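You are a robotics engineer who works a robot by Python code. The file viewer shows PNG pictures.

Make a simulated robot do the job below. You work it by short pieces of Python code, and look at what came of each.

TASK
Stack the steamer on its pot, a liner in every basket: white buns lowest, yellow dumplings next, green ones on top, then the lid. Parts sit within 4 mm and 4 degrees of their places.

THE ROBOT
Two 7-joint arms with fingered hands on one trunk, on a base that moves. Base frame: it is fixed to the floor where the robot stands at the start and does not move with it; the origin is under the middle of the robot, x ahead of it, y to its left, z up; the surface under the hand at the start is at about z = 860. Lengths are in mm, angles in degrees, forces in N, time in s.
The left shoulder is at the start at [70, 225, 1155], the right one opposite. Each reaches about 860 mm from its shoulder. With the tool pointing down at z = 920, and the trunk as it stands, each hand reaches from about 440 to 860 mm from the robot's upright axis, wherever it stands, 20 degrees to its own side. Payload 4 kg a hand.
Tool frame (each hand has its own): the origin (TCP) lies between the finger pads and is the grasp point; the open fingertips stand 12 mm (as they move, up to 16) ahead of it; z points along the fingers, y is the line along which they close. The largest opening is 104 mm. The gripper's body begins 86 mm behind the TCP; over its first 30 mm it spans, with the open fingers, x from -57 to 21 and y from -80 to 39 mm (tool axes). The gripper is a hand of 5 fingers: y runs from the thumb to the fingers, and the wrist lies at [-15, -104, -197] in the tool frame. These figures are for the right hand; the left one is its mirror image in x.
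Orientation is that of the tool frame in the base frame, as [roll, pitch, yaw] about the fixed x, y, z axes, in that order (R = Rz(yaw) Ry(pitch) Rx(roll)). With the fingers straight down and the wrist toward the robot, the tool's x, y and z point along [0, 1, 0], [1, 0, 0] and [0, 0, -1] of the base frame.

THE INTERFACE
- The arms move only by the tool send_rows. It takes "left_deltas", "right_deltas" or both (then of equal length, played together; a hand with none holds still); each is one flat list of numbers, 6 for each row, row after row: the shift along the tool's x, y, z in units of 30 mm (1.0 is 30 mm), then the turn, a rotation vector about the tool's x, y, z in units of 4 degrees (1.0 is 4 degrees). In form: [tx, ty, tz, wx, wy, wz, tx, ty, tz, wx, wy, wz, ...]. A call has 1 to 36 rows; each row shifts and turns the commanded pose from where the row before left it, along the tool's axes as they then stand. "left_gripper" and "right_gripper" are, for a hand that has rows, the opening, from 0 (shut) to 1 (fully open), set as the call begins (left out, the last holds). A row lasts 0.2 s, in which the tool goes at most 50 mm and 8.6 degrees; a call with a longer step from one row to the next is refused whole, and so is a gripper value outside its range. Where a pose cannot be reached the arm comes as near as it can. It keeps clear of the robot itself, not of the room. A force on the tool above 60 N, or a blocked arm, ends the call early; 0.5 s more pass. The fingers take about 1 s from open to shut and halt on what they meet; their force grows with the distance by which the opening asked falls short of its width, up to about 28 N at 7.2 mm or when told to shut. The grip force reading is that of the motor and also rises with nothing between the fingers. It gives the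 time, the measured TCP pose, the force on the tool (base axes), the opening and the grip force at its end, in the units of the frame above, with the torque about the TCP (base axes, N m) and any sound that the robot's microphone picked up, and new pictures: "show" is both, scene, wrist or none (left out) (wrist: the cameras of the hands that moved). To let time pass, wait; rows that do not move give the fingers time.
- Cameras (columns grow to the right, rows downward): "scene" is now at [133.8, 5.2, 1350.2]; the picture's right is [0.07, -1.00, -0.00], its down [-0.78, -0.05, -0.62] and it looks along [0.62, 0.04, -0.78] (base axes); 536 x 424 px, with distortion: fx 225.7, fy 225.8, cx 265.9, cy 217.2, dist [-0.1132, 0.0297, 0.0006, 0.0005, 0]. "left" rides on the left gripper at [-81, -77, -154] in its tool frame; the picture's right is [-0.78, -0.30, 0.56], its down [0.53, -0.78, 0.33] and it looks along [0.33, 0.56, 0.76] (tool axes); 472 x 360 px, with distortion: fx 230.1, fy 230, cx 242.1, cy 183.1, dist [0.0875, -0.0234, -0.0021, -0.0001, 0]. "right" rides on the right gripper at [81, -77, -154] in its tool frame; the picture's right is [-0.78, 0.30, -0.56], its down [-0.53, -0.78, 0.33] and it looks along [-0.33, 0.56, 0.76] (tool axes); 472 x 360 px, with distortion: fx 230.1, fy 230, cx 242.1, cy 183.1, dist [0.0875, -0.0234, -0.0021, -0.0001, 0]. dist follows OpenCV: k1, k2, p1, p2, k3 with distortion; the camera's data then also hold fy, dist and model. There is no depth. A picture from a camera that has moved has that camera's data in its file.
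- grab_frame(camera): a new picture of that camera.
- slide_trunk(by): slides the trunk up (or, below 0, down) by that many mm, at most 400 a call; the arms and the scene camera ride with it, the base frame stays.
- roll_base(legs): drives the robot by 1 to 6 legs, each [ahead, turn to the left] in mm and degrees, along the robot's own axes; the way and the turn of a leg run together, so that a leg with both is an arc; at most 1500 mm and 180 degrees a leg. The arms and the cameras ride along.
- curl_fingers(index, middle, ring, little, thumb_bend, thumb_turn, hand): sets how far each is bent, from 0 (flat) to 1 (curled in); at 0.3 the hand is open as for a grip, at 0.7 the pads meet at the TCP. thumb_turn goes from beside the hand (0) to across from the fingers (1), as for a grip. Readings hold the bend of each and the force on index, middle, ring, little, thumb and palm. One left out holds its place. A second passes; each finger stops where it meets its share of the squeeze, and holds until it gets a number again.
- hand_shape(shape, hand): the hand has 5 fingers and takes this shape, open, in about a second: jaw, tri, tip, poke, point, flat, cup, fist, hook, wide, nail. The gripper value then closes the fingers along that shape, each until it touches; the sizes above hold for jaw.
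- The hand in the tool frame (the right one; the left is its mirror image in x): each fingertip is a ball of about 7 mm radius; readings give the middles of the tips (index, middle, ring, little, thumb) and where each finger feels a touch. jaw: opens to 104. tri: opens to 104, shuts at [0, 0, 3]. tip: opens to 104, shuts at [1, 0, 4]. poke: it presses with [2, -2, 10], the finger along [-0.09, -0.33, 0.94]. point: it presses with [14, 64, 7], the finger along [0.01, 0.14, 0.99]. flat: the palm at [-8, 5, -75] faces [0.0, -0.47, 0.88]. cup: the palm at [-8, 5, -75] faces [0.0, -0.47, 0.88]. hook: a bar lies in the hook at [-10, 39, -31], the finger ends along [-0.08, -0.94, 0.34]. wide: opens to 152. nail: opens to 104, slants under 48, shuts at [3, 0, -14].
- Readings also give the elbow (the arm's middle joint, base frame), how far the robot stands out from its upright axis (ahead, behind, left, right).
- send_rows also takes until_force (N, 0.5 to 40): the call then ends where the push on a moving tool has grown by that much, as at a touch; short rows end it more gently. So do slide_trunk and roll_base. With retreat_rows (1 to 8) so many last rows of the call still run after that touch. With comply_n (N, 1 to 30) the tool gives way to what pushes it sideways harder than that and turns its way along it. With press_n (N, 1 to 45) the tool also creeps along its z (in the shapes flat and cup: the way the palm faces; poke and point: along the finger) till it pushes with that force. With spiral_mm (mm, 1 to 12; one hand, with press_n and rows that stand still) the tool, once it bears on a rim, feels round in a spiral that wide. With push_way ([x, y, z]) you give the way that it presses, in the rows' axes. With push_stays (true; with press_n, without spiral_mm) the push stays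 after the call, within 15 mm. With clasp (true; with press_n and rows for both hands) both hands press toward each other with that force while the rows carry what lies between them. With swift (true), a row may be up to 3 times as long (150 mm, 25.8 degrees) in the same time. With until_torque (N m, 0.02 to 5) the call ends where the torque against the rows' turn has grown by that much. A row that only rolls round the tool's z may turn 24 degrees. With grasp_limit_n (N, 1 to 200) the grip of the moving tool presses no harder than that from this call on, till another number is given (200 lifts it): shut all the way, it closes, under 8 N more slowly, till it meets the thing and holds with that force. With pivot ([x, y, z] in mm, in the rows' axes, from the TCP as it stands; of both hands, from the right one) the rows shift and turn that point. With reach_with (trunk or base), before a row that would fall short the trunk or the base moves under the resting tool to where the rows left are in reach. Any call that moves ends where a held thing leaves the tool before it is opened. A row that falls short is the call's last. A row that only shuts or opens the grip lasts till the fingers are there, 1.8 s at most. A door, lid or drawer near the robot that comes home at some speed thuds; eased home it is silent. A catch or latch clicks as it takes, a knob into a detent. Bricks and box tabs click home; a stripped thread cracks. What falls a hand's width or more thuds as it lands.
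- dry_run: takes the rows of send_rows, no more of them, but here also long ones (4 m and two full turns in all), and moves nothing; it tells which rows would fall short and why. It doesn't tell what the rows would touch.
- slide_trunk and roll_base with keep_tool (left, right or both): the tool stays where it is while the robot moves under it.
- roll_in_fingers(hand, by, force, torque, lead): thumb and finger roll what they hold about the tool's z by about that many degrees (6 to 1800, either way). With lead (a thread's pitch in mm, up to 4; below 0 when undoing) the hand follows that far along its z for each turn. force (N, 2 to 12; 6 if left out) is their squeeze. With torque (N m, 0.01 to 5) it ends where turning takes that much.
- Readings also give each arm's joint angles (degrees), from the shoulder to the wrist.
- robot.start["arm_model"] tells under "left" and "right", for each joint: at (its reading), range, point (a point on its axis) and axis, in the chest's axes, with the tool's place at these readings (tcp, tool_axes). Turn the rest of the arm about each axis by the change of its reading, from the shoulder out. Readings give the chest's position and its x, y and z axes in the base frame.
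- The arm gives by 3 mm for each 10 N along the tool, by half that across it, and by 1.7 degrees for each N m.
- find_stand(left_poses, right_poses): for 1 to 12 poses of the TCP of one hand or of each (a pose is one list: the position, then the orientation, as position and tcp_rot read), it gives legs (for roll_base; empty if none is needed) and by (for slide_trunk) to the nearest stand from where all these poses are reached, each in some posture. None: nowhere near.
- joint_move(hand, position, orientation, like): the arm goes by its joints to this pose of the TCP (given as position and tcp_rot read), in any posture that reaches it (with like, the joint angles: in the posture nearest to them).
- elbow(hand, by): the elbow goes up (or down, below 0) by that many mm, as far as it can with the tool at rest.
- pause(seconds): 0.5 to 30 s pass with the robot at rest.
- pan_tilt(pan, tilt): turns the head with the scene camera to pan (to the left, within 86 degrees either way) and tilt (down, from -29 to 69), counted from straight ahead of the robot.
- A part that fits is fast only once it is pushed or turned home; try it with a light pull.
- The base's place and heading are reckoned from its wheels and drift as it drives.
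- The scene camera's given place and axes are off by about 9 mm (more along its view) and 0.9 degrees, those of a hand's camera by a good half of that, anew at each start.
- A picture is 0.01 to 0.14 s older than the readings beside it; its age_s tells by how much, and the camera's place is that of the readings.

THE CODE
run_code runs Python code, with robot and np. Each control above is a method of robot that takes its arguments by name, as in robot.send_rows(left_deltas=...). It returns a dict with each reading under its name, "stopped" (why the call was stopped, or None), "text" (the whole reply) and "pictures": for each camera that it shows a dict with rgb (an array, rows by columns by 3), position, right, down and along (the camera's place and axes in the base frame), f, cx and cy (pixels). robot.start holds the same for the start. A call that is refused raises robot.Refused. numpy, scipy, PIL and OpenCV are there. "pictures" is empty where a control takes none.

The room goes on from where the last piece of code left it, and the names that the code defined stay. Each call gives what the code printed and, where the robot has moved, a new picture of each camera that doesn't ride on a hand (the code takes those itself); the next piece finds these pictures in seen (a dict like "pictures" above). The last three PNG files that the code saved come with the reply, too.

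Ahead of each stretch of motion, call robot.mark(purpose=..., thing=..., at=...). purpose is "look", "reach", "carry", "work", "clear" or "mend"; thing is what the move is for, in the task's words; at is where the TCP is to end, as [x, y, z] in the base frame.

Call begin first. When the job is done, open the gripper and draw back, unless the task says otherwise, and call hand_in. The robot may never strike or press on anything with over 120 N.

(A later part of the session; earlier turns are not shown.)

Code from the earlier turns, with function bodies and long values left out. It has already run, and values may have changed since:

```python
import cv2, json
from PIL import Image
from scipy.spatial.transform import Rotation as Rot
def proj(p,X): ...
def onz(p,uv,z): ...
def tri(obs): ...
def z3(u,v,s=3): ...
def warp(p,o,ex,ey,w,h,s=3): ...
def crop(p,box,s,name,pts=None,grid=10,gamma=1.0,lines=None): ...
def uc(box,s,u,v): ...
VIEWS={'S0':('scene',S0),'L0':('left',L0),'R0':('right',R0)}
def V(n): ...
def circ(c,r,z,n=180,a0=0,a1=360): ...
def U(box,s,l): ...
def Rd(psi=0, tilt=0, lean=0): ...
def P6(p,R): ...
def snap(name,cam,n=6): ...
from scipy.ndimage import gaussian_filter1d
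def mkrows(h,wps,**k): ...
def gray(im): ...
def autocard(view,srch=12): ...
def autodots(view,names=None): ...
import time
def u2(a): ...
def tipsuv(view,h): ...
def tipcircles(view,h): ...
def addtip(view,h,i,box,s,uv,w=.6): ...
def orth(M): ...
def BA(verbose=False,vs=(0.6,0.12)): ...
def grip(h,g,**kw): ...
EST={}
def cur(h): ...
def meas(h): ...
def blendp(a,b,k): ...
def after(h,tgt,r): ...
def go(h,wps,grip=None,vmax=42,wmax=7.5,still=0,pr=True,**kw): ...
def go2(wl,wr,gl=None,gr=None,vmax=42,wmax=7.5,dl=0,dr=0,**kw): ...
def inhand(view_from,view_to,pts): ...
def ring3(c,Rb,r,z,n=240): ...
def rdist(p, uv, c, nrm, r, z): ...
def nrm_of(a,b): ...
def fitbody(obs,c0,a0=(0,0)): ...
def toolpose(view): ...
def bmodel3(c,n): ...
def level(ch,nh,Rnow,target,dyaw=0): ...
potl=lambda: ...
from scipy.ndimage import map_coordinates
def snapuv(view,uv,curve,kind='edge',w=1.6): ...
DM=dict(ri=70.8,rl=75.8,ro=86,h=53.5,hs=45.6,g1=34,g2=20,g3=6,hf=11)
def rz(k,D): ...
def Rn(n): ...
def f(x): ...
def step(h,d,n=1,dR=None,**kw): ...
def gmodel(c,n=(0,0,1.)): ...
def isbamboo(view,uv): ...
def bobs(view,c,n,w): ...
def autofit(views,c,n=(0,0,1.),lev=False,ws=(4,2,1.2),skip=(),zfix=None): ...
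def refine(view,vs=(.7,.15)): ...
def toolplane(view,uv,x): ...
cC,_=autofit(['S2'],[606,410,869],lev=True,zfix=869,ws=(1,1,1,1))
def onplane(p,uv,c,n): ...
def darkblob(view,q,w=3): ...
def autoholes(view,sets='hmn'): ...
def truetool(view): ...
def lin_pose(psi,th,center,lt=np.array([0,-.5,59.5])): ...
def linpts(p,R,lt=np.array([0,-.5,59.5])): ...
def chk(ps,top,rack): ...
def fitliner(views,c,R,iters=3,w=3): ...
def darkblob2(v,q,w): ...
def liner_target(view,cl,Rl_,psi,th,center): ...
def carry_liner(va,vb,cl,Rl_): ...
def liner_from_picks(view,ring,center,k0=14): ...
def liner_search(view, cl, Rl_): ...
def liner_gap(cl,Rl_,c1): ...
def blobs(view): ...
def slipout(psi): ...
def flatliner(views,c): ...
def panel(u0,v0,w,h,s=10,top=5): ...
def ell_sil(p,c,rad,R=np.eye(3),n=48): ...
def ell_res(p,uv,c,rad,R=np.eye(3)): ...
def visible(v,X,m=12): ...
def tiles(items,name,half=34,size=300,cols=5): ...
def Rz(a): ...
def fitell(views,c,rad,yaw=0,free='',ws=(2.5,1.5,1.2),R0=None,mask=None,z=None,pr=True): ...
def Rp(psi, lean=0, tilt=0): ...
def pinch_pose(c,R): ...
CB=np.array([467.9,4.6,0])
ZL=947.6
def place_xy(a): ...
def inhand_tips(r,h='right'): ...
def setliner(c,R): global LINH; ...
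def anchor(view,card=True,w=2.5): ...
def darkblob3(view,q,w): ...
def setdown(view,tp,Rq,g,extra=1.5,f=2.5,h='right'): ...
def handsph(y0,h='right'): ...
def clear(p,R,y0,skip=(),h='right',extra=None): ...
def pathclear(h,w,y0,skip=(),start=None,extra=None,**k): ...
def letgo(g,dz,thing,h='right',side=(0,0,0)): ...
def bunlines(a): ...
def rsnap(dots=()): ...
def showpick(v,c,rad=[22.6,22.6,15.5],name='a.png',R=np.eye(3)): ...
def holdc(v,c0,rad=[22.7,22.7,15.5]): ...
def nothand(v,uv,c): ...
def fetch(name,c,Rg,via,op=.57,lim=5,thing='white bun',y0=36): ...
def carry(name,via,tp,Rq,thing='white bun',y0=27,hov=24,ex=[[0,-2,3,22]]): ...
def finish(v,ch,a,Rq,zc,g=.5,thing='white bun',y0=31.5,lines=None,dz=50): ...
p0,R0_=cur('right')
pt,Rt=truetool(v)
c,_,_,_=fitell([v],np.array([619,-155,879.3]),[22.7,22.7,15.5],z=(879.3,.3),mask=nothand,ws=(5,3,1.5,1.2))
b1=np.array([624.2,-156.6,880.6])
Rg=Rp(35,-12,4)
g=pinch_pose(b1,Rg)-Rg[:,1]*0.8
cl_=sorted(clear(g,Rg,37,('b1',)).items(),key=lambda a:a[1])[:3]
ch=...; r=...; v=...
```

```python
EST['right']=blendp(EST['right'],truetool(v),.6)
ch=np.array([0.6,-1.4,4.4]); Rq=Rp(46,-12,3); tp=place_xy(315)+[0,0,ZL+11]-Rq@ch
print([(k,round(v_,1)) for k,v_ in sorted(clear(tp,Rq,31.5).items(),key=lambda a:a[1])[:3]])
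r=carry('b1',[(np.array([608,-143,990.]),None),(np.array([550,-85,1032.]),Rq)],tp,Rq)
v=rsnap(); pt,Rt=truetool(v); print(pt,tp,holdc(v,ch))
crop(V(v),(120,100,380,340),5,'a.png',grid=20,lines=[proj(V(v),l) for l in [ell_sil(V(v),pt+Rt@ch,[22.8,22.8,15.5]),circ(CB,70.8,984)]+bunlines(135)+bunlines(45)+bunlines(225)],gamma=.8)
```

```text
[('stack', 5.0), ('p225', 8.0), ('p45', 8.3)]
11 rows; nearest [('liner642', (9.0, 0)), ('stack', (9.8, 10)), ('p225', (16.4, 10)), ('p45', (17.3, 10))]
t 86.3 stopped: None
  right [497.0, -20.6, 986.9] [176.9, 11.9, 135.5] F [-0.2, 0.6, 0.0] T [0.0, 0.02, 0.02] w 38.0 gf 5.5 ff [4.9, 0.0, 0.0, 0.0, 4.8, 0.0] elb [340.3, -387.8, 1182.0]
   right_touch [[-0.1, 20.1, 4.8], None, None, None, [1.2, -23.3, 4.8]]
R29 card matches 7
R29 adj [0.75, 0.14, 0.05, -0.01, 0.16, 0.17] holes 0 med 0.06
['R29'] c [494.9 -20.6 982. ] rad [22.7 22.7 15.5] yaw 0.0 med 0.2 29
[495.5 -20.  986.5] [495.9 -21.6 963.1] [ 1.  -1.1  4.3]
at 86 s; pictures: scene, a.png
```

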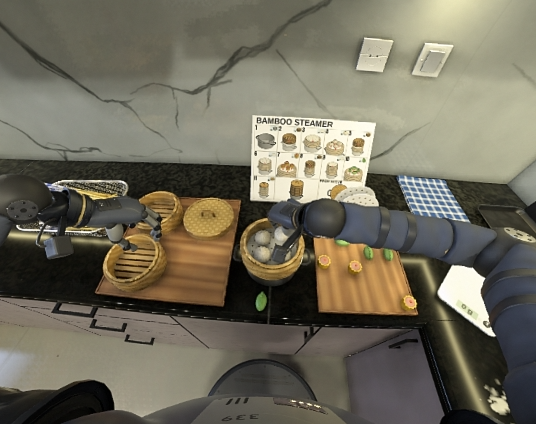

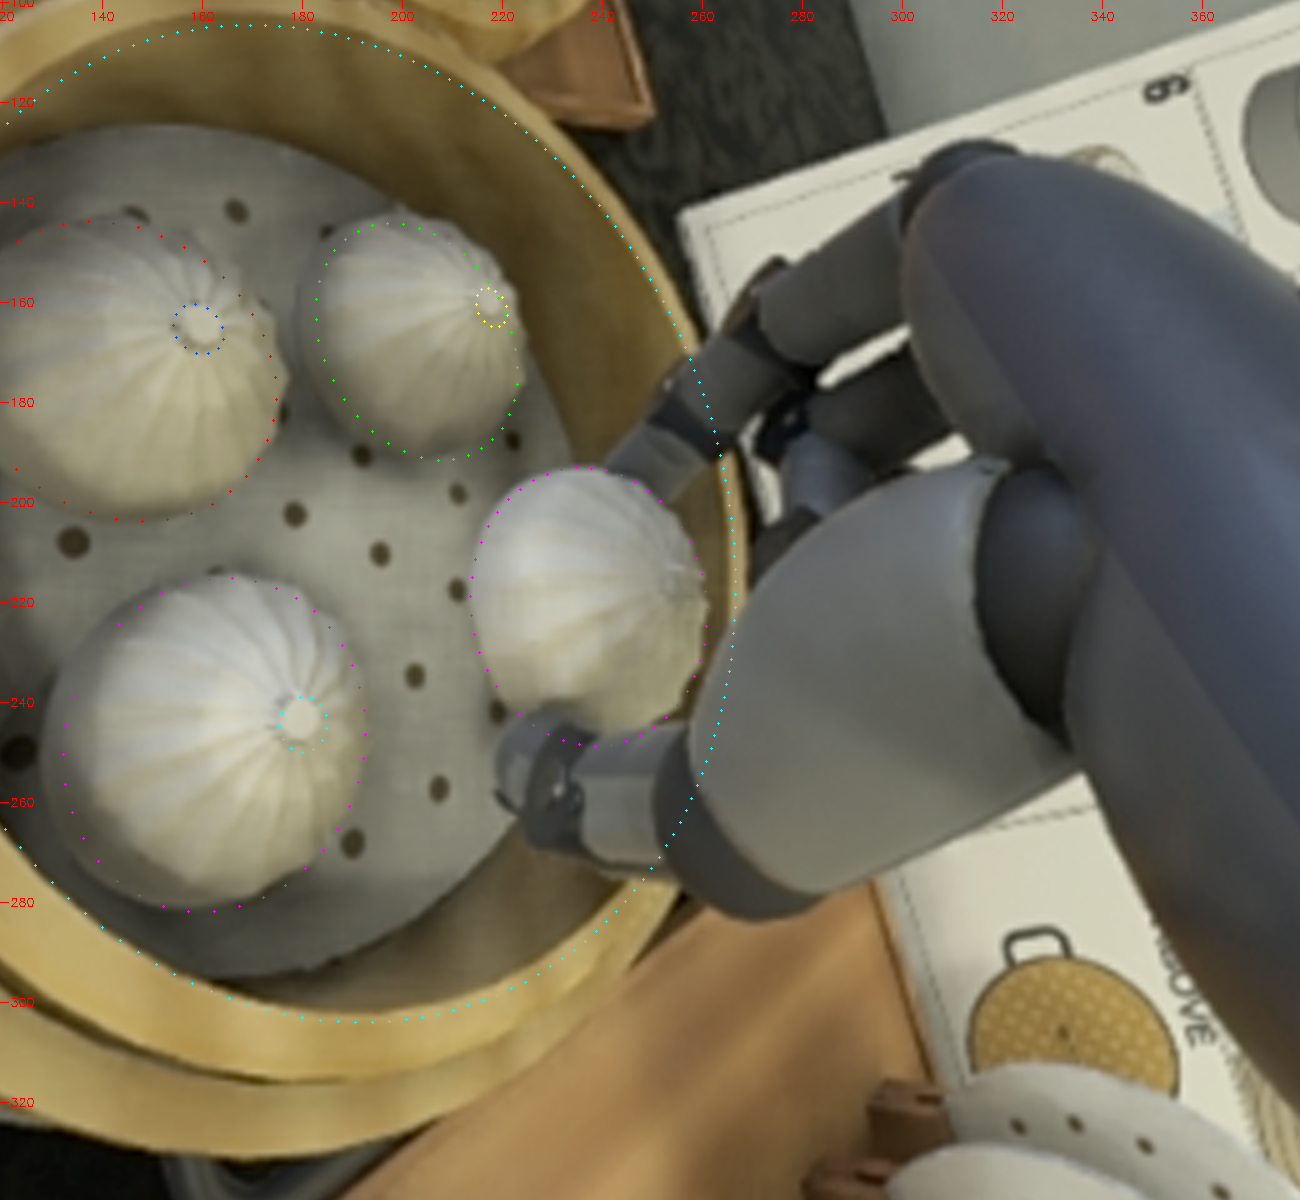

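```python
print(len(LINH),LINH[-1])
snap('L14','left'); snap('S17','scene'); anchor('L14'); anchor('S17')
crop(V(v),(100,100,260,310),6,'a.png',grid=20,pts=proj(V(v),LINH),gamma=.8)
autofit(['L14','S17'],[467.5,5,930.5],ws=(2,1.2));
```

```text
37 [467.8   5.4 947.6]
L14 card matches 33
L14 adj [0.14, -0.3, 0.27, 0.05, 0.09, 0.03] holes 0 med 0.03
S17 card matches 56
S17 adj [0.01, -0.01, -0.11, -0.0, 0.02, -0.01] holes 0 med 0.04
['L14', 'S17'] centre [467.3   5.3 930.7] tilt [-0.1 -0. ] med 0.06 n 98
at 86 s; pictures: a.png
```

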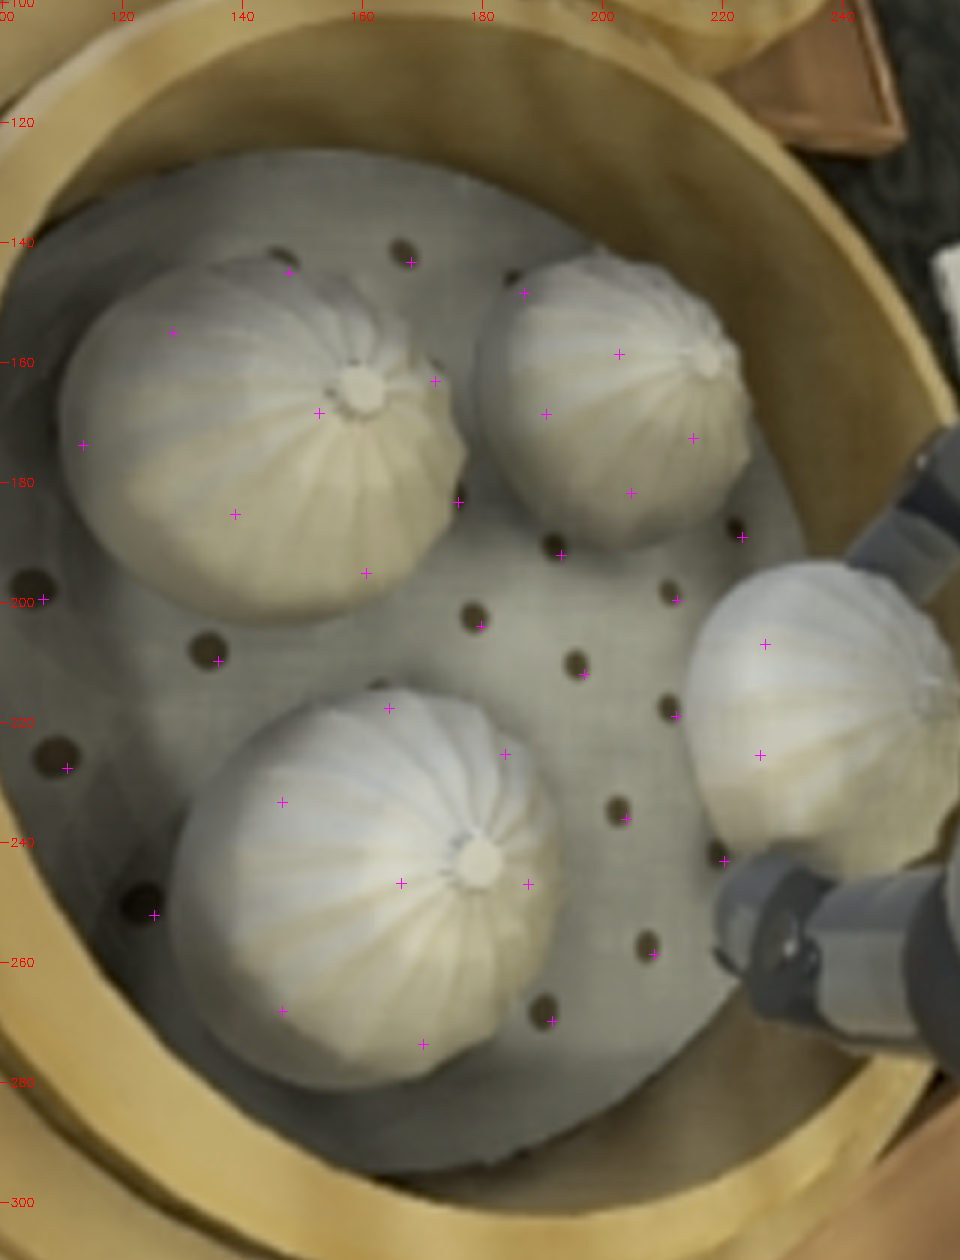

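```python
def darkblob3(view,q,w):
    g=cv2.GaussianBlur(gray(VIEWS[view][1]['rgb']),(0,0),.7); x,y=int(round(q[0])),int(round(q[1])); m=5
    if not(9<x<g.shape[1]-10 and 9<y<g.shape[0]-10): return None
    g2=cv2.GaussianBlur(g[y-8:y+9,x-8:x+9],(0,0),1.)[5:-5,5:-5]; j,i=np.unravel_index(g2.argmin(),g2.shape); x+=i-3; y+=j-3
    if view[0]=='S': m=3
    P=g[y-m:y+m+1,x-m:x+m+1]
    ring=np.r_[P[0],P[-1],P[:,0],P[:,-1]]; bg=np.median(ring); lo=P[2:-2,2:-2].min()
    if bg-lo<.2*bg or ring.min()<bg-.45*(bg-lo): return None
    W_=np.clip(bg-P-.5*(bg-lo),0,None); yy,xx=np.mgrid[-m:m+1,-m:m+1]; r=np.array([x+(W_*xx).sum()/W_.sum(),y+(W_*yy).sum()/W_.sum()])
    return r if np.linalg.norm(r-q)<w+1 else None
anchor(v)
v=finish(v,np.array([0.8,-1.2,4.3]),315,Rq,ZL+11,lines=bunlines)
```

```text
R29 card matches 7
R29 adj [1.94, 1.18, 0.31, -0.02, 0.11, -0.06] holes 14 med 0.11
room [('stack', 4.7), ('p225', 8.2), ('p45', 8.5)]
move [ -0.4  -0.6 -23.8]
t 87.8 stopped: None
  right [496.2, -21.7, 962.0] [176.9, 11.9, 135.5] F [0.0, -0.5, 0.9] T [-0.01, 0.0, 0.01] w 38.0 gf 4.9 ff [5.0, 0.0, 0.1, 0.0, 5.4, 0.0] elb [329.8, -388.1, 1167.8]
   right_touch [[-0.7, 19.8, 5.2], None, None, None, [1.7, -23.4, 5.1]]
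R30 card matches 9
R30 adj [1.57, 1.29, -0.37, 0.14, 0.06, 0.13] holes 8 med 0.11
at [494.4 -22.7 958.1] want [495.4 -22.7   0. ] 958.6
opened 52.2 [0.1, 0.0, 0.0, 0.0, 0.0, 0.1] [-0.5, 0.9, -0.9]
t 90.6 stopped: None
  right [495.4, -21.7, 1011.7] [176.9, 11.9, 135.5] F [-0.1, 0.2, 0.2] T [-0.01, -0.01, -0.01] w 52.2 gf 0.2 ff [0.1, 0.1, 0.0, 0.1, 0.0, 0.1] elb [340.1, -391.7, 1194.1]
R31 card matches 6
R31 adj [0.61, 0.07, 0.35, -0.0, 0.16, 0.04] holes 12 med 0.14
at 91 s; pictures: scene, a.png
```

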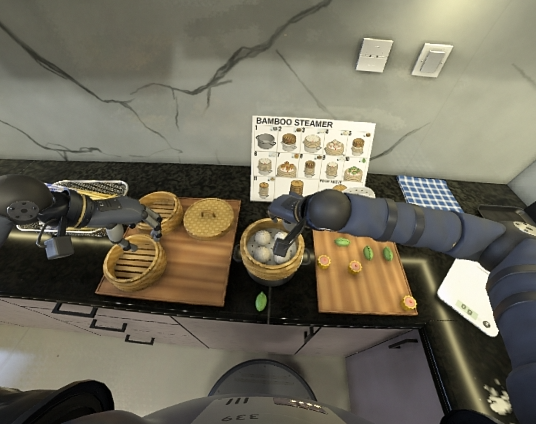

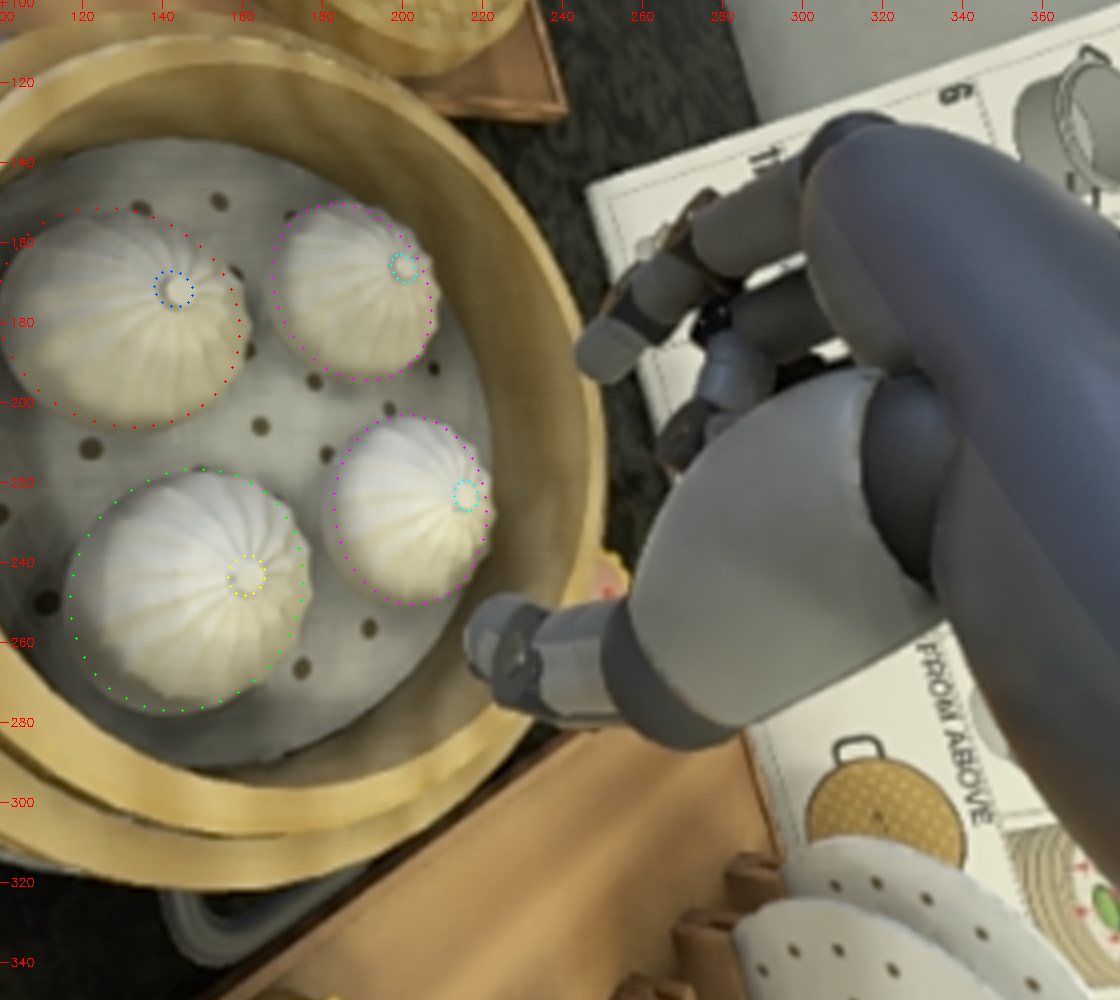

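```python
def slatdir(view,c,z,r=48):
    p=V(view); s=2; im=warp(p,np.array([c[0]+r,c[1]+r,z]),[0,-1,0],[-1,0,0],2*r,2*r,s).astype(np.float32); g=im.mean(2)
    yy,xx=np.mgrid[:g.shape[0],:g.shape[1]]; X=r-yy/s; Y=r-xx/s
    m=(np.hypot(X,Y)<r)&((im[...,0]-im[...,2])>.2*im[...,0])
    m=cv2.erode(m.astype(np.uint8),np.ones((7,7)))>0
    # hidden by the near wall?
    P=np.stack([c[0]+X,c[1]+Y,0*X+z],-1); d=p['position']-P; Q=P+d*(40/d[...,2:]); m&=np.hypot(Q[...,0]-c[0],Q[...,1]-c[1])<67
    g=g-cv2.GaussianBlur(g,(0,0),8); best=[]
    for a in np.arange(80,100,.1):
        t=np.round((X*np.sin(np.radians(a))-Y*np.cos(np.radians(a)))[m]*1.0+80).astype(int); n=np.bincount(t); best.append(((np.bincount(t,g[m])**2/np.maximum(n,1)).sum(),a))
    b=np.array(best); return round(b[gaussian_filter1d(b[:,0],4).argmax(),1],1),int(m.sum())
print('basket1',slatdir('S7',[467.3,2.2],944),slatdir('L7',[467.3,2.2],944))
cB,_=autofit(['L14','S17'],[422.6,411.2,869],lev=True,ws=(2,1.2,1.2)); cB2,_=autofit(['L1','S7'],[422.6,411.2,869],lev=True,ws=(2,1.2,1.2))
print('B',slatdir('S7',cB,883),slatdir('L1',cB,883),'C',slatdir('S2',cC,883),slatdir('S6',cC,883),'A',slatdir('S2',[422.4,226.8],883),slatdir('L1',[422.4,226.8],883))
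Ht=[tri([(V('R9'),z3(*a)),(V('L7'),uc((150,0),6,*b))])[0] for a,b in ()]
X=onz(V('S7'),U((215,195),10,[(188,570),(948,612)]),920); print('handles',X,np.degrees(np.arctan2(*(X[0]-X[1])[1::-1])))
a=crop(V('S7'),(225,230,320,280),12,None,gamma=.5,lines=[proj(V('S7'),np.array([[468.7+dx,3+y,920] for y in np.arange(-115,116,3)])) for dx in (-25,25)]); Image.fromarray(a).save('a.png')
pB=np.r_[cB[:2],0]-78.2*u2(-45); wl=[(pB+[0,0,965],Rd(-45))]; wr=[(np.array([540,-100,1050.]),Rp(30,-6)),(np.array([641.5,-270.6,1060.]),Rd(0))]
pathclear('right',wr,33); go2(wl,wr,dry=True)
```

```text
basket1 (88.7, 26720) (88.5, 19205)
['L14', 'S17'] centre [421.9 410.3 869.5] tilt [-0. -0.] med 0.08 n 90
['L1', 'S7'] centre [421.  409.6 869.8] tilt [-0. -0.] med 0.17 n 97
B (90.6, 24683) (90.4, 18506) C (89.8, 21559) (89.9, 21554) A (90.3, 26783) (90.4, 23686)
handles [[ 462.7  113.5  920. ]
 [ 464.4 -104.6  920. ]] 90.46654437488576
9 rows; nearest [('stack', (20.9, 0)), ('p225', (37.1, 0)), ('p45', (40.4, 0)), ('liner682', (40.6, 8))]
every row is in reach
left fingertips at the last pose, as now bent (base frame): [[379.0, 441.0, 960.0], [392.0, 454.0, 960.0], [380.0, 488.0, 1019.0], [387.0, 496.0, 1026.0], [351.0, 483.0, 961.0]]
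right fingertips at the last pose, as now bent (base frame): [[676.0, -270.0, 1056.0], [639.0, -279.0, 1107.0], [636.0, -295.0, 1115.0], [635.0, -306.0, 1122.0], [609.0, -270.0, 1057.0]]
at 91 s; pictures: scene, a.png
```

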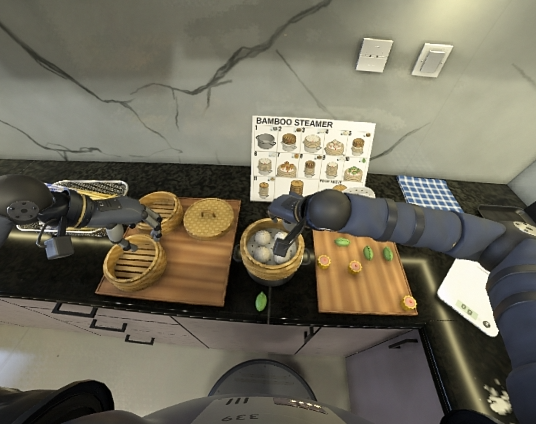

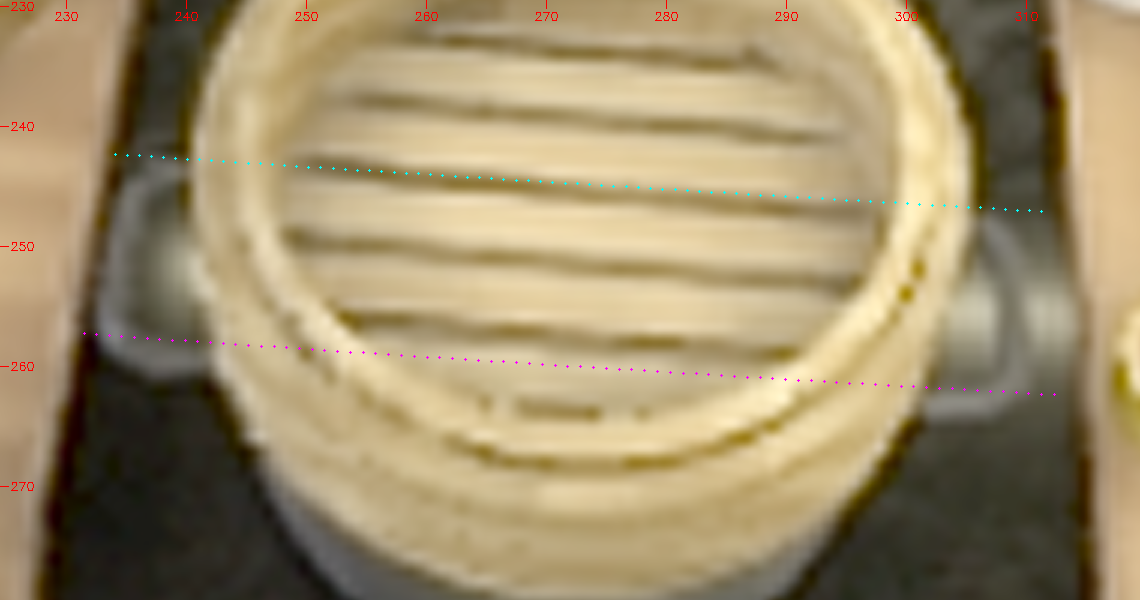

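```python
print('basket1 later',slatdir('S10',[467.3,5.3],944),slatdir('L10',[467.3,5.3],944))
EST['left']=blendp(EST['left'],truetool('L14'),.8)
robot.mark(purpose='reach',thing='second basket',at=[pB[0],pB[1],900])
r=go2(wl,wr,gl=.42)
snap('L15','left'); autocard('L15',8); refine('L15'); snap('S18','scene'); autocard('S18',6); autodots('S18'); refine('S18')
cB,_=autofit(['L15'],cB,lev=True,ws=(3,1.5,1.2)); print(truetool('L15')[0],EST['left'][0])
crop(V('L15'),(130,60,380,300),5,'a.png',lines=[proj(V('L15'),l) for l in gmodel(cB)])
crop(V('S18'),(225,195,325,295),9,'b.png',lines=[proj(V('S18'),l) for a in (45,135,225,315) for l in bunlines(a)[:1]])
```

```text
basket1 later (88.1, 15864) (87.9, 9705)
t 92.9 stopped: None
  left [368.8, 465.6, 963.6] [179.7, 0.1, 45.0] F [0.4, 0.2, 0.0] T [0.0, -0.01, 0.02] w 42.7 gf 0.1 ff [0.0, 0.1, 0.1, 0.0, 0.1, 0.0] elb [0.7, 507.8, 1126.9]
  right [642.7, -270.0, 1060.7] [-179.8, 0.0, 90.2] F [-0.7, 0.6, -0.3] T [0.0, -0.01, -0.06] w 52.2 gf 0.1 ff [0.1, 0.0, 0.0, 0.0, 0.1, 0.0] elb [288.9, -466.4, 1233.5]
L15 card matches 0
S18 card matches 57
S18 siu1 [-0.3 -0. ]
S18 siu2 [-0.1  0.2]
S18 siu3 [0.  0.1]
S18 siu4 [0.2 0.1]
S18 adj [0.05, -0.03, 0.13, 0.0, 0.01, 0.01] 61
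['L15'] centre [420.  410.  869.7] tilt [-0.  0.] med 0.11 n 78
[366.3 464.9 964.8] [367.4 465.6 964.5]
at 93 s; pictures: scene, a.png, b.png
```

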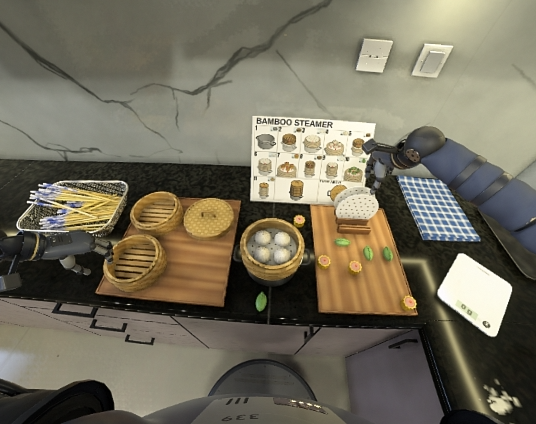

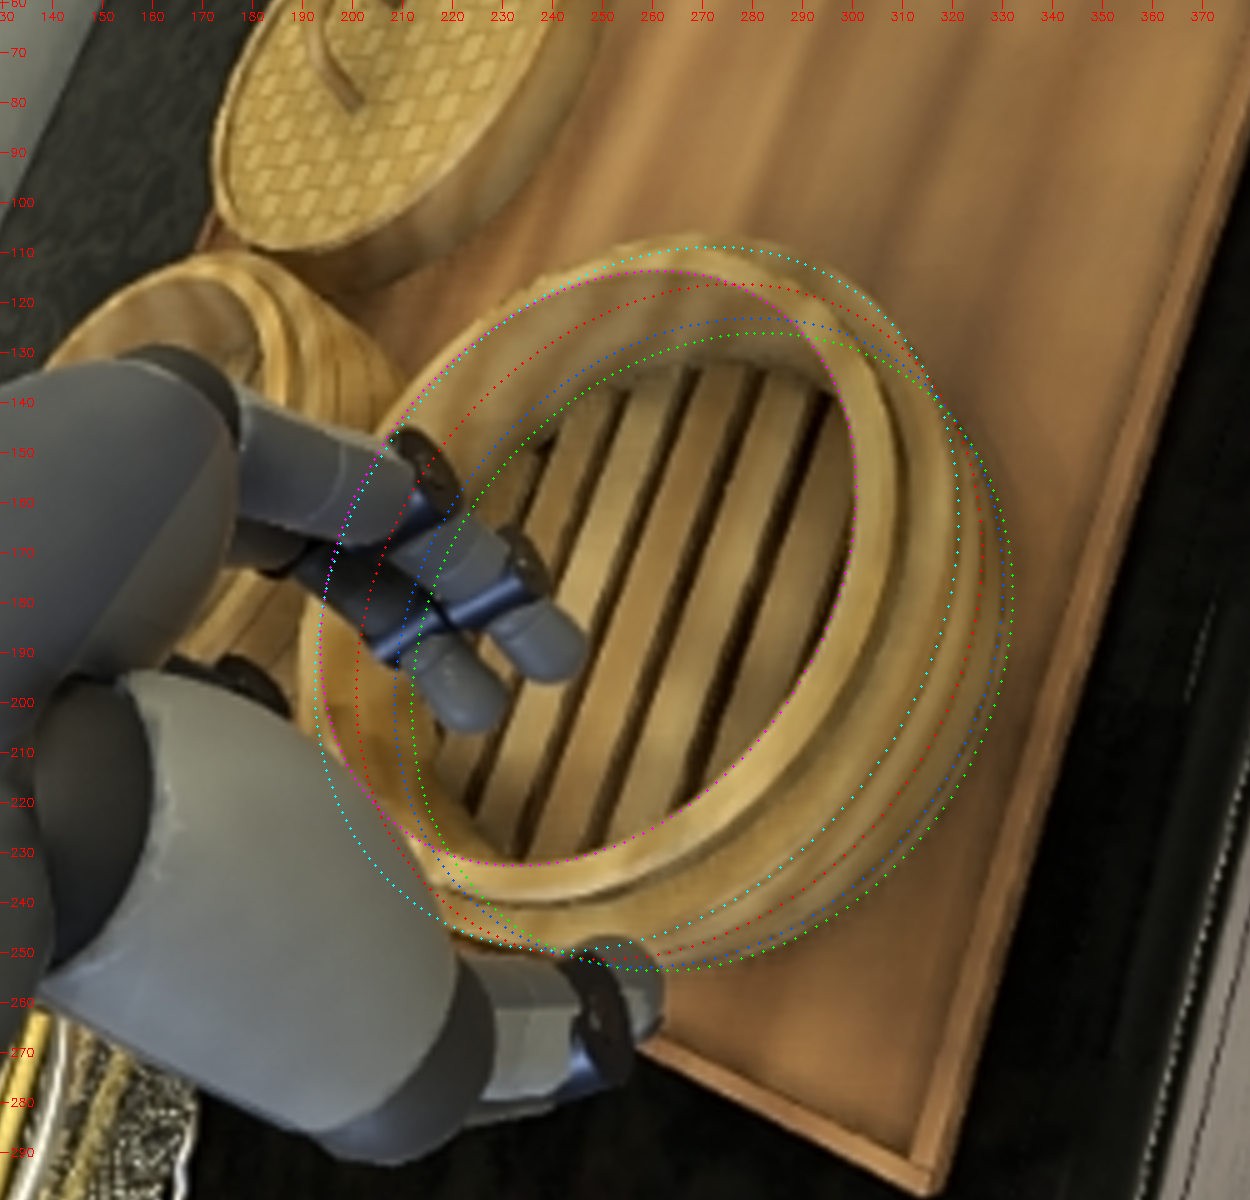

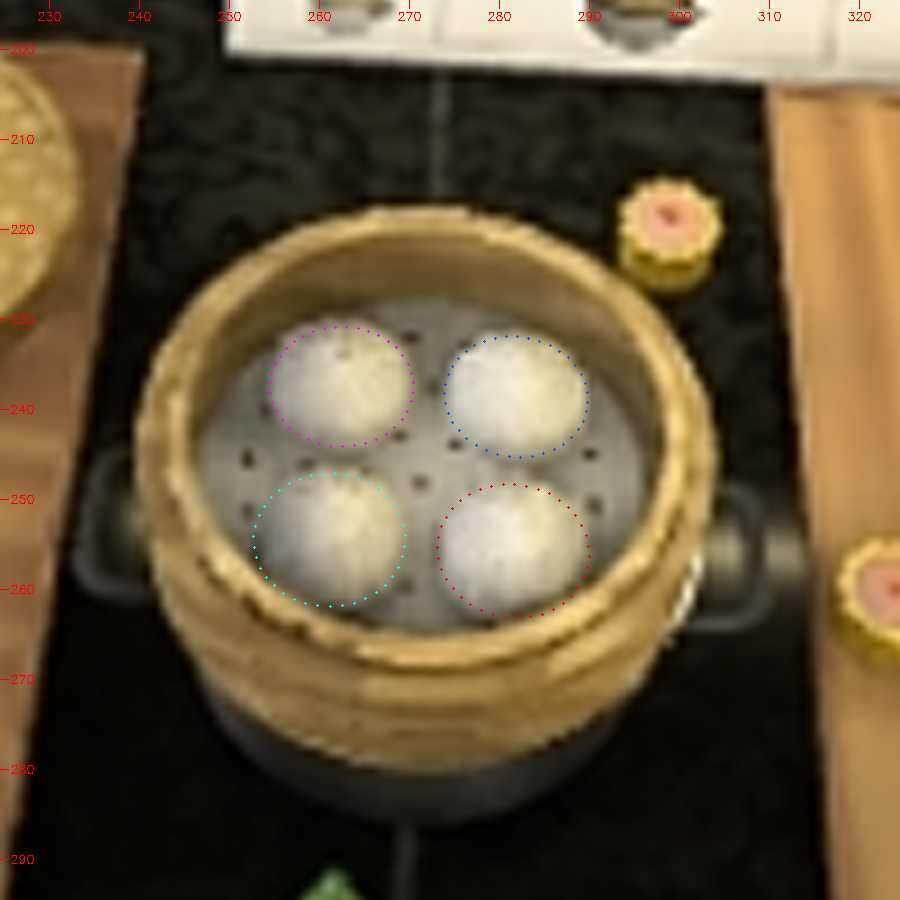

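```python
def take_basket(view,cB,psi=-45):
    EST['left']=truetool(view); pB=np.r_[cB[:2],0]-78.2*u2(psi)
    r=go('left',[(pB+[0,0,cB[2]+31.5],Rd(psi))],vmax=22)
    assert r['stopped'] is None and np.linalg.norm(r['left_ft_force'])<2.4
    return grip('left',0.0,grasp_limit_n=22)
r=take_basket('L15',cB)
CH=np.array([1.0,71.3,49.3]); NH=np.array([0,.2,-.98]); NH/=np.linalg.norm(NH)
T2=np.array([467.9,4.3,930.5+46])
tp,tR=level(CH,NH,Rd(-45),T2+[0,0,30],dyaw=-1.0); p0,R0_=cur('left')
w=[(p0+[0,0,45],None,22),(p0+[5,-45,125],Rd(-45,8)),(tp+[-12,120,22],tR),(tp+[-3,25,14],tR),(tp,tR,25)]
d=robot.dry_run(left_deltas=mkrows('left',w,vmax=38)); print(d['text'])
if 'every row is in reach' in d['text'] and r['left_finger forces'][4]>12:
    robot.mark(purpose='carry',thing='second basket',at=(tp-[0,0,30]).tolist())
    r=go('left',w,vmax=38)
    snap('L16','left'); snap('S19','scene')
    for v in ('L16','S19'): autocard(v,8); autodots(v,['siu2','siu3']); refine(v)
    pt,Rt=truetool('L16'); c2,n2=autofit(['L16'],pt+Rt@CH,Rt@NH,ws=(4,2,1.2),skip=('bot',)); print(Rt.T@(c2-pt),Rt.T@n2*100,slatdir('S19',c2,c2[2]+14))
    B1=np.array([467.4,5.3,930.5])
    crop(V('L16'),(150,60,370,320),5,'a.png',lines=[proj(V('L16'),l) for l in gmodel(c2,n2)[:4]+gmodel(B1)[1:4]])
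    crop(V('S19'),(215,185,325,295),9,'b.png',lines=[proj(V('S19'),l) for l in gmodel(c2,n2)[::4]])
```

```text
t 94.2 stopped: None
  left [365.6, 467.3, 899.5] [179.7, 0.1, 45.0] F [-0.2, -0.6, 1.1] T [0.0, 0.0, 0.03] w 42.7 gf 0.1 ff [0.0, 0.0, 0.1, 0.1, 0.0, 0.0] elb [-3.7, 494.8, 1105.0]
t 96.5 stopped: None
  left [365.5, 467.4, 899.5] [179.7, 0.1, 45.0] F [-0.3, 1.0, 0.1] T [-0.04, 0.0, -0.01] w 9.3 gf 22.0 ff [9.3, 10.1, 0.0, 0.1, 19.6, 0.1] elb [-3.7, 494.8, 1105.0]
   left_touch [[-6.6, 5.7, 3.1], [7.8, 5.8, 3.4], None, None, [0.3, -8.3, 2.7]]
   tips [[-6.7, 10.1, 2.6], [8.5, 10.2, 3.2], [25.2, -7.7, -60.9], [35.6, -7.4, -66.6], [0.1, -11.6, 2.2]]
every row is in reach
left fingertips at the last pose, as now bent (base frame): [[414.0, 48.0, 1039.0], [425.0, 58.0, 1039.0], [416.0, 91.0, 1099.0], [424.0, 100.0, 1104.0], [404.0, 69.0, 1036.0]]
t 100.2 stopped: None
  left [412.2, 60.3, 1039.7] [168.8, 0.0, 43.8] F [-0.4, 0.0, -0.8] T [0.05, 0.07, 0.01] w 9.0 gf 22.0 ff [10.8, 9.4, 0.0, 0.1, 20.0, 0.0] elb [208.4, 407.5, 1048.6]
   left_touch [[-9.2, 8.1, 3.1], [9.7, 4.9, 1.2], None, None, [-1.0, -6.1, 3.4]]
L16 card matches 32
L16 siu2 [-0.2  0.4]
L16 siu3 [-0.   0.5]
L16 adj [0.05, -0.23, -0.65, -0.01, -0.01, -0.06] 34
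S19 card matches 57
S19 siu2 [-0.1  0.2]
S19 siu3 [0.1 0.1]
S19 adj [0.01, -0.05, -0.05, 0.0, 0.01, 0.01] 59
['L16'] centre [ 461.2    6.3 1005. ] tilt [ 4.2 -2.1] med 0.45 n 42
[-1.6 64.7 47.7] [  2.7  26.7 -96.3] (99.9, 24663)
at 100 s; pictures: scene, a.png, b.png
```

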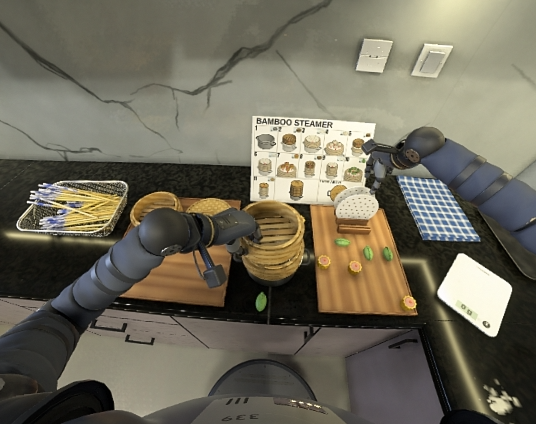

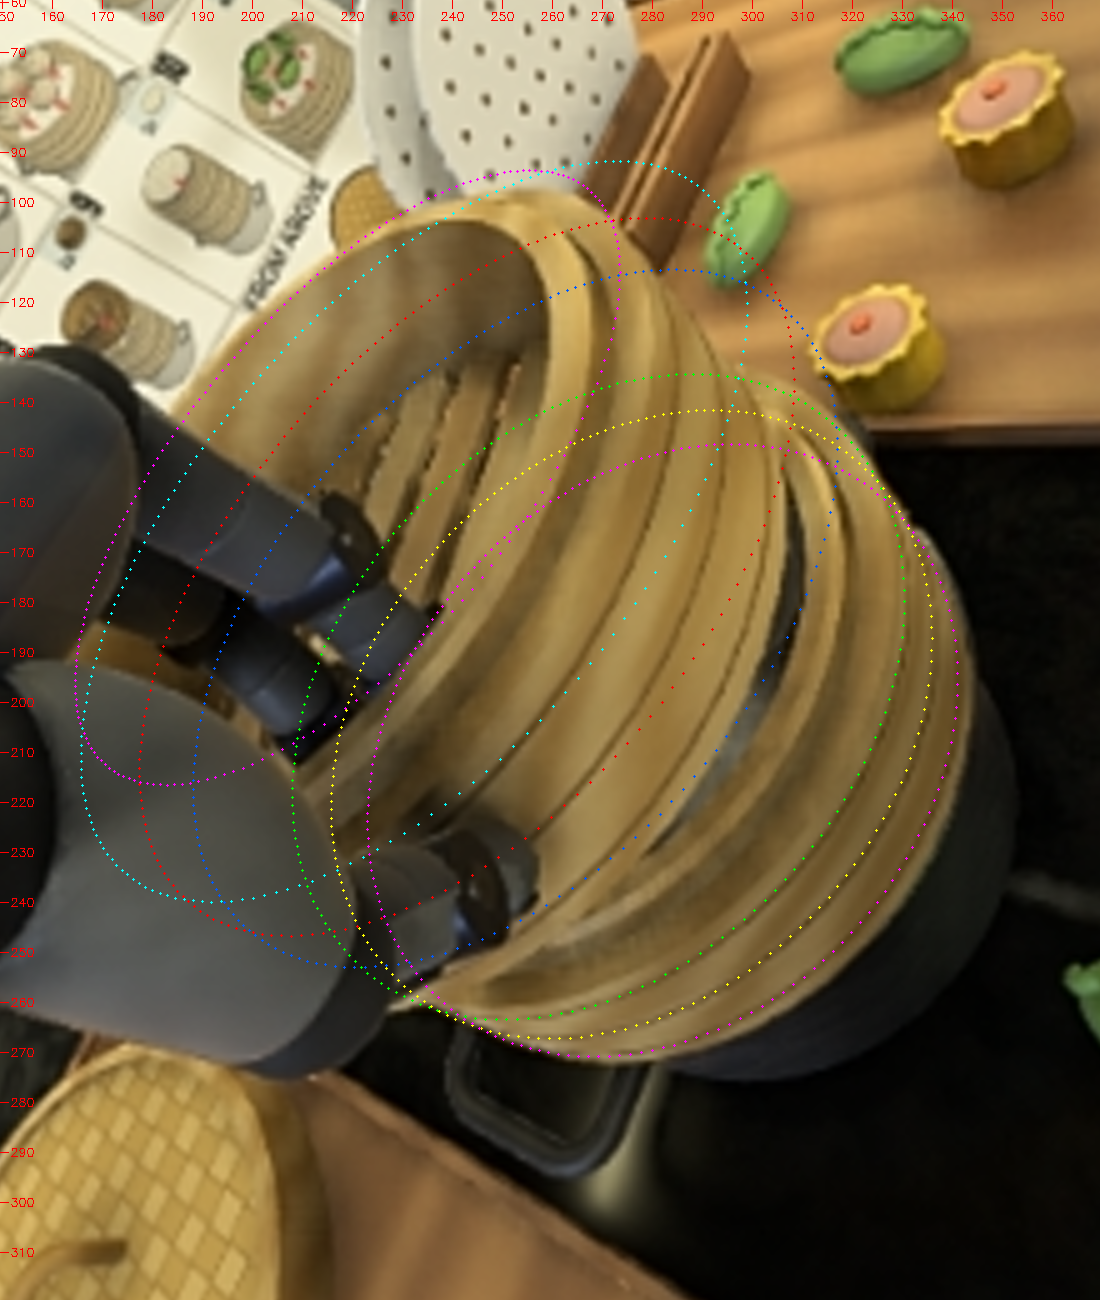

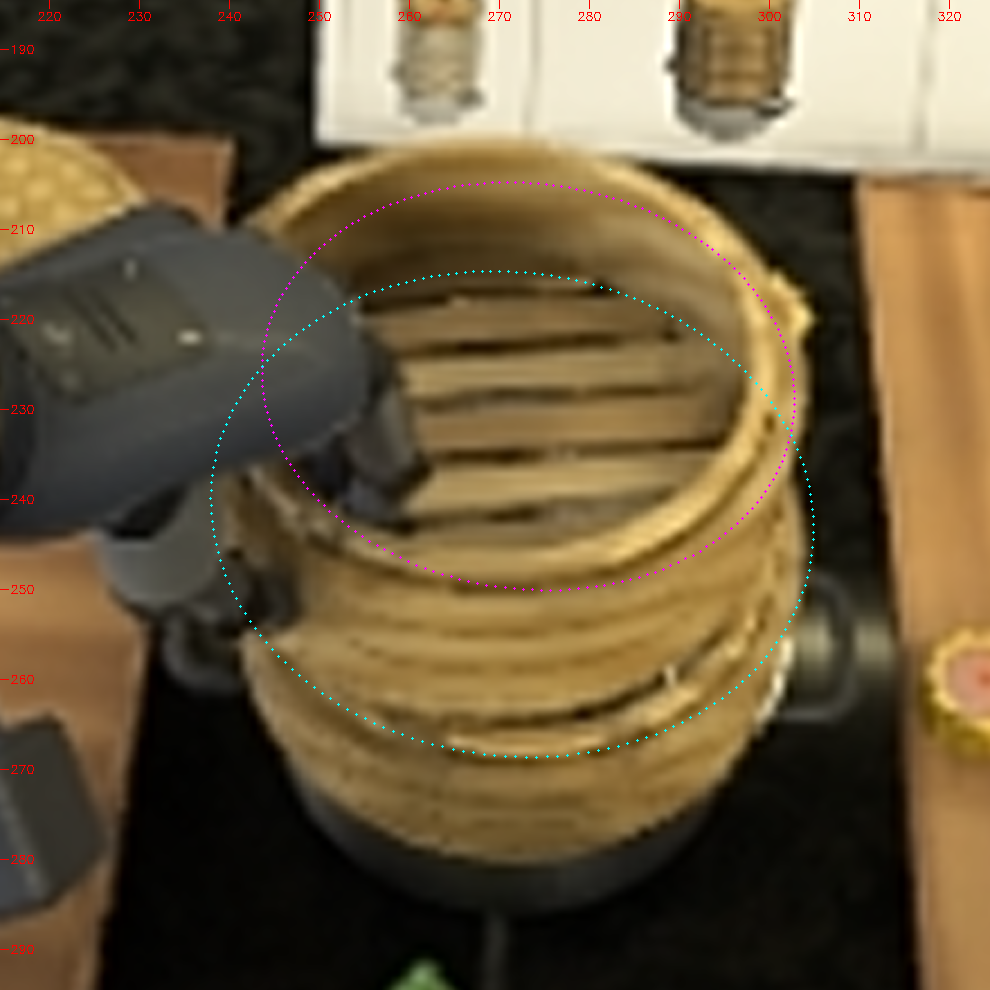

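```python
def basket_search(view,sview=None,CH=CH,NH=NH):
    p=V(view); pt,Rt=truetool(view); im=p['rgb'].astype(np.float32); g=np.log(im.mean(2)+10)
    line=np.clip(cv2.GaussianBlur(g,(0,0),2.0)-cv2.GaussianBlur(g,(0,0),.8),0,.06)/.06
    gx,gy=cv2.Sobel(cv2.GaussianBlur(g,(0,0),1.),cv2.CV_32F,1,0)/8,cv2.Sobel(cv2.GaussianBlur(g,(0,0),1.),cv2.CV_32F,0,1)/8; edge=np.clip(np.hypot(gx,gy),0,.1)/.1
    line=cv2.GaussianBlur(line,(0,0),.8)
    c0=Rt@CH; Rb=Rn(Rt@NH); d=Rb.T@(p['position']-pt-c0); az=np.degrees(np.arctan2(d[1],d[0]))
    L=np.concatenate([c0+circ([0,0],*rz(k,DM),20,az-15,az+65)@Rb.T for k in ('g1','g2','g3')]); Ed=c0+circ([0,0],*rz('inn',DM),30,az+60,az+200)@Rb.T
    o_=Rt@[0,0,3]; best=(-1,)
    for ax in np.arange(-9,9.1,.75):
        for ay in np.arange(-9,9.1,1.):
            for az_ in np.arange(-18,18.1,.75):
                D=Rt@Rot.from_rotvec(np.radians([ax,ay,az_])).as_matrix()@Rt.T
                q=proj(p,pt+o_+(np.r_[L,Ed]-o_)@D.T); s=map_coordinates(line,[q[:60,1],q[:60,0]],order=1).sum()+.8*map_coordinates(edge,[q[60:,1],q[60:,0]],order=1).sum()
                if s>best[0]: best=(s,(ax,ay,az_),pt+o_+D@(c0-o_),D@Rt@NH)
    print('search',round(best[0],1),best[1])
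    return autofit([view]+([sview] if sview else []),best[2],best[3],ws=(2,1.2,1.2),skip=('bot',))
t0=time.time(); c2,n2=basket_search('L16'); print(time.time()-t0)
pt,Rt=truetool('L16'); print(Rt.T@(c2-pt),Rt.T@n2*100)
crop(V('L16'),(150,60,370,320),5,'a.png',lines=[proj(V('L16'),l) for l in gmodel(c2,n2)[:4]])
crop(V('S19'),(215,185,325,295),9,'b.png',lines=[proj(V('S19'),l) for l in gmodel(c2,n2)[::4]])
```

```text
search 47.1 (2.25, 1.0, -9.0)
['L16'] centre [ 472.9   15.  1002.7] tilt [2.8 0.2] med 0.07 n 49
9.856975555419922
[12.9 66.1 50.4] [  3.6  22.3 -97.4]
at 100 s; pictures: a.png, b.png
```

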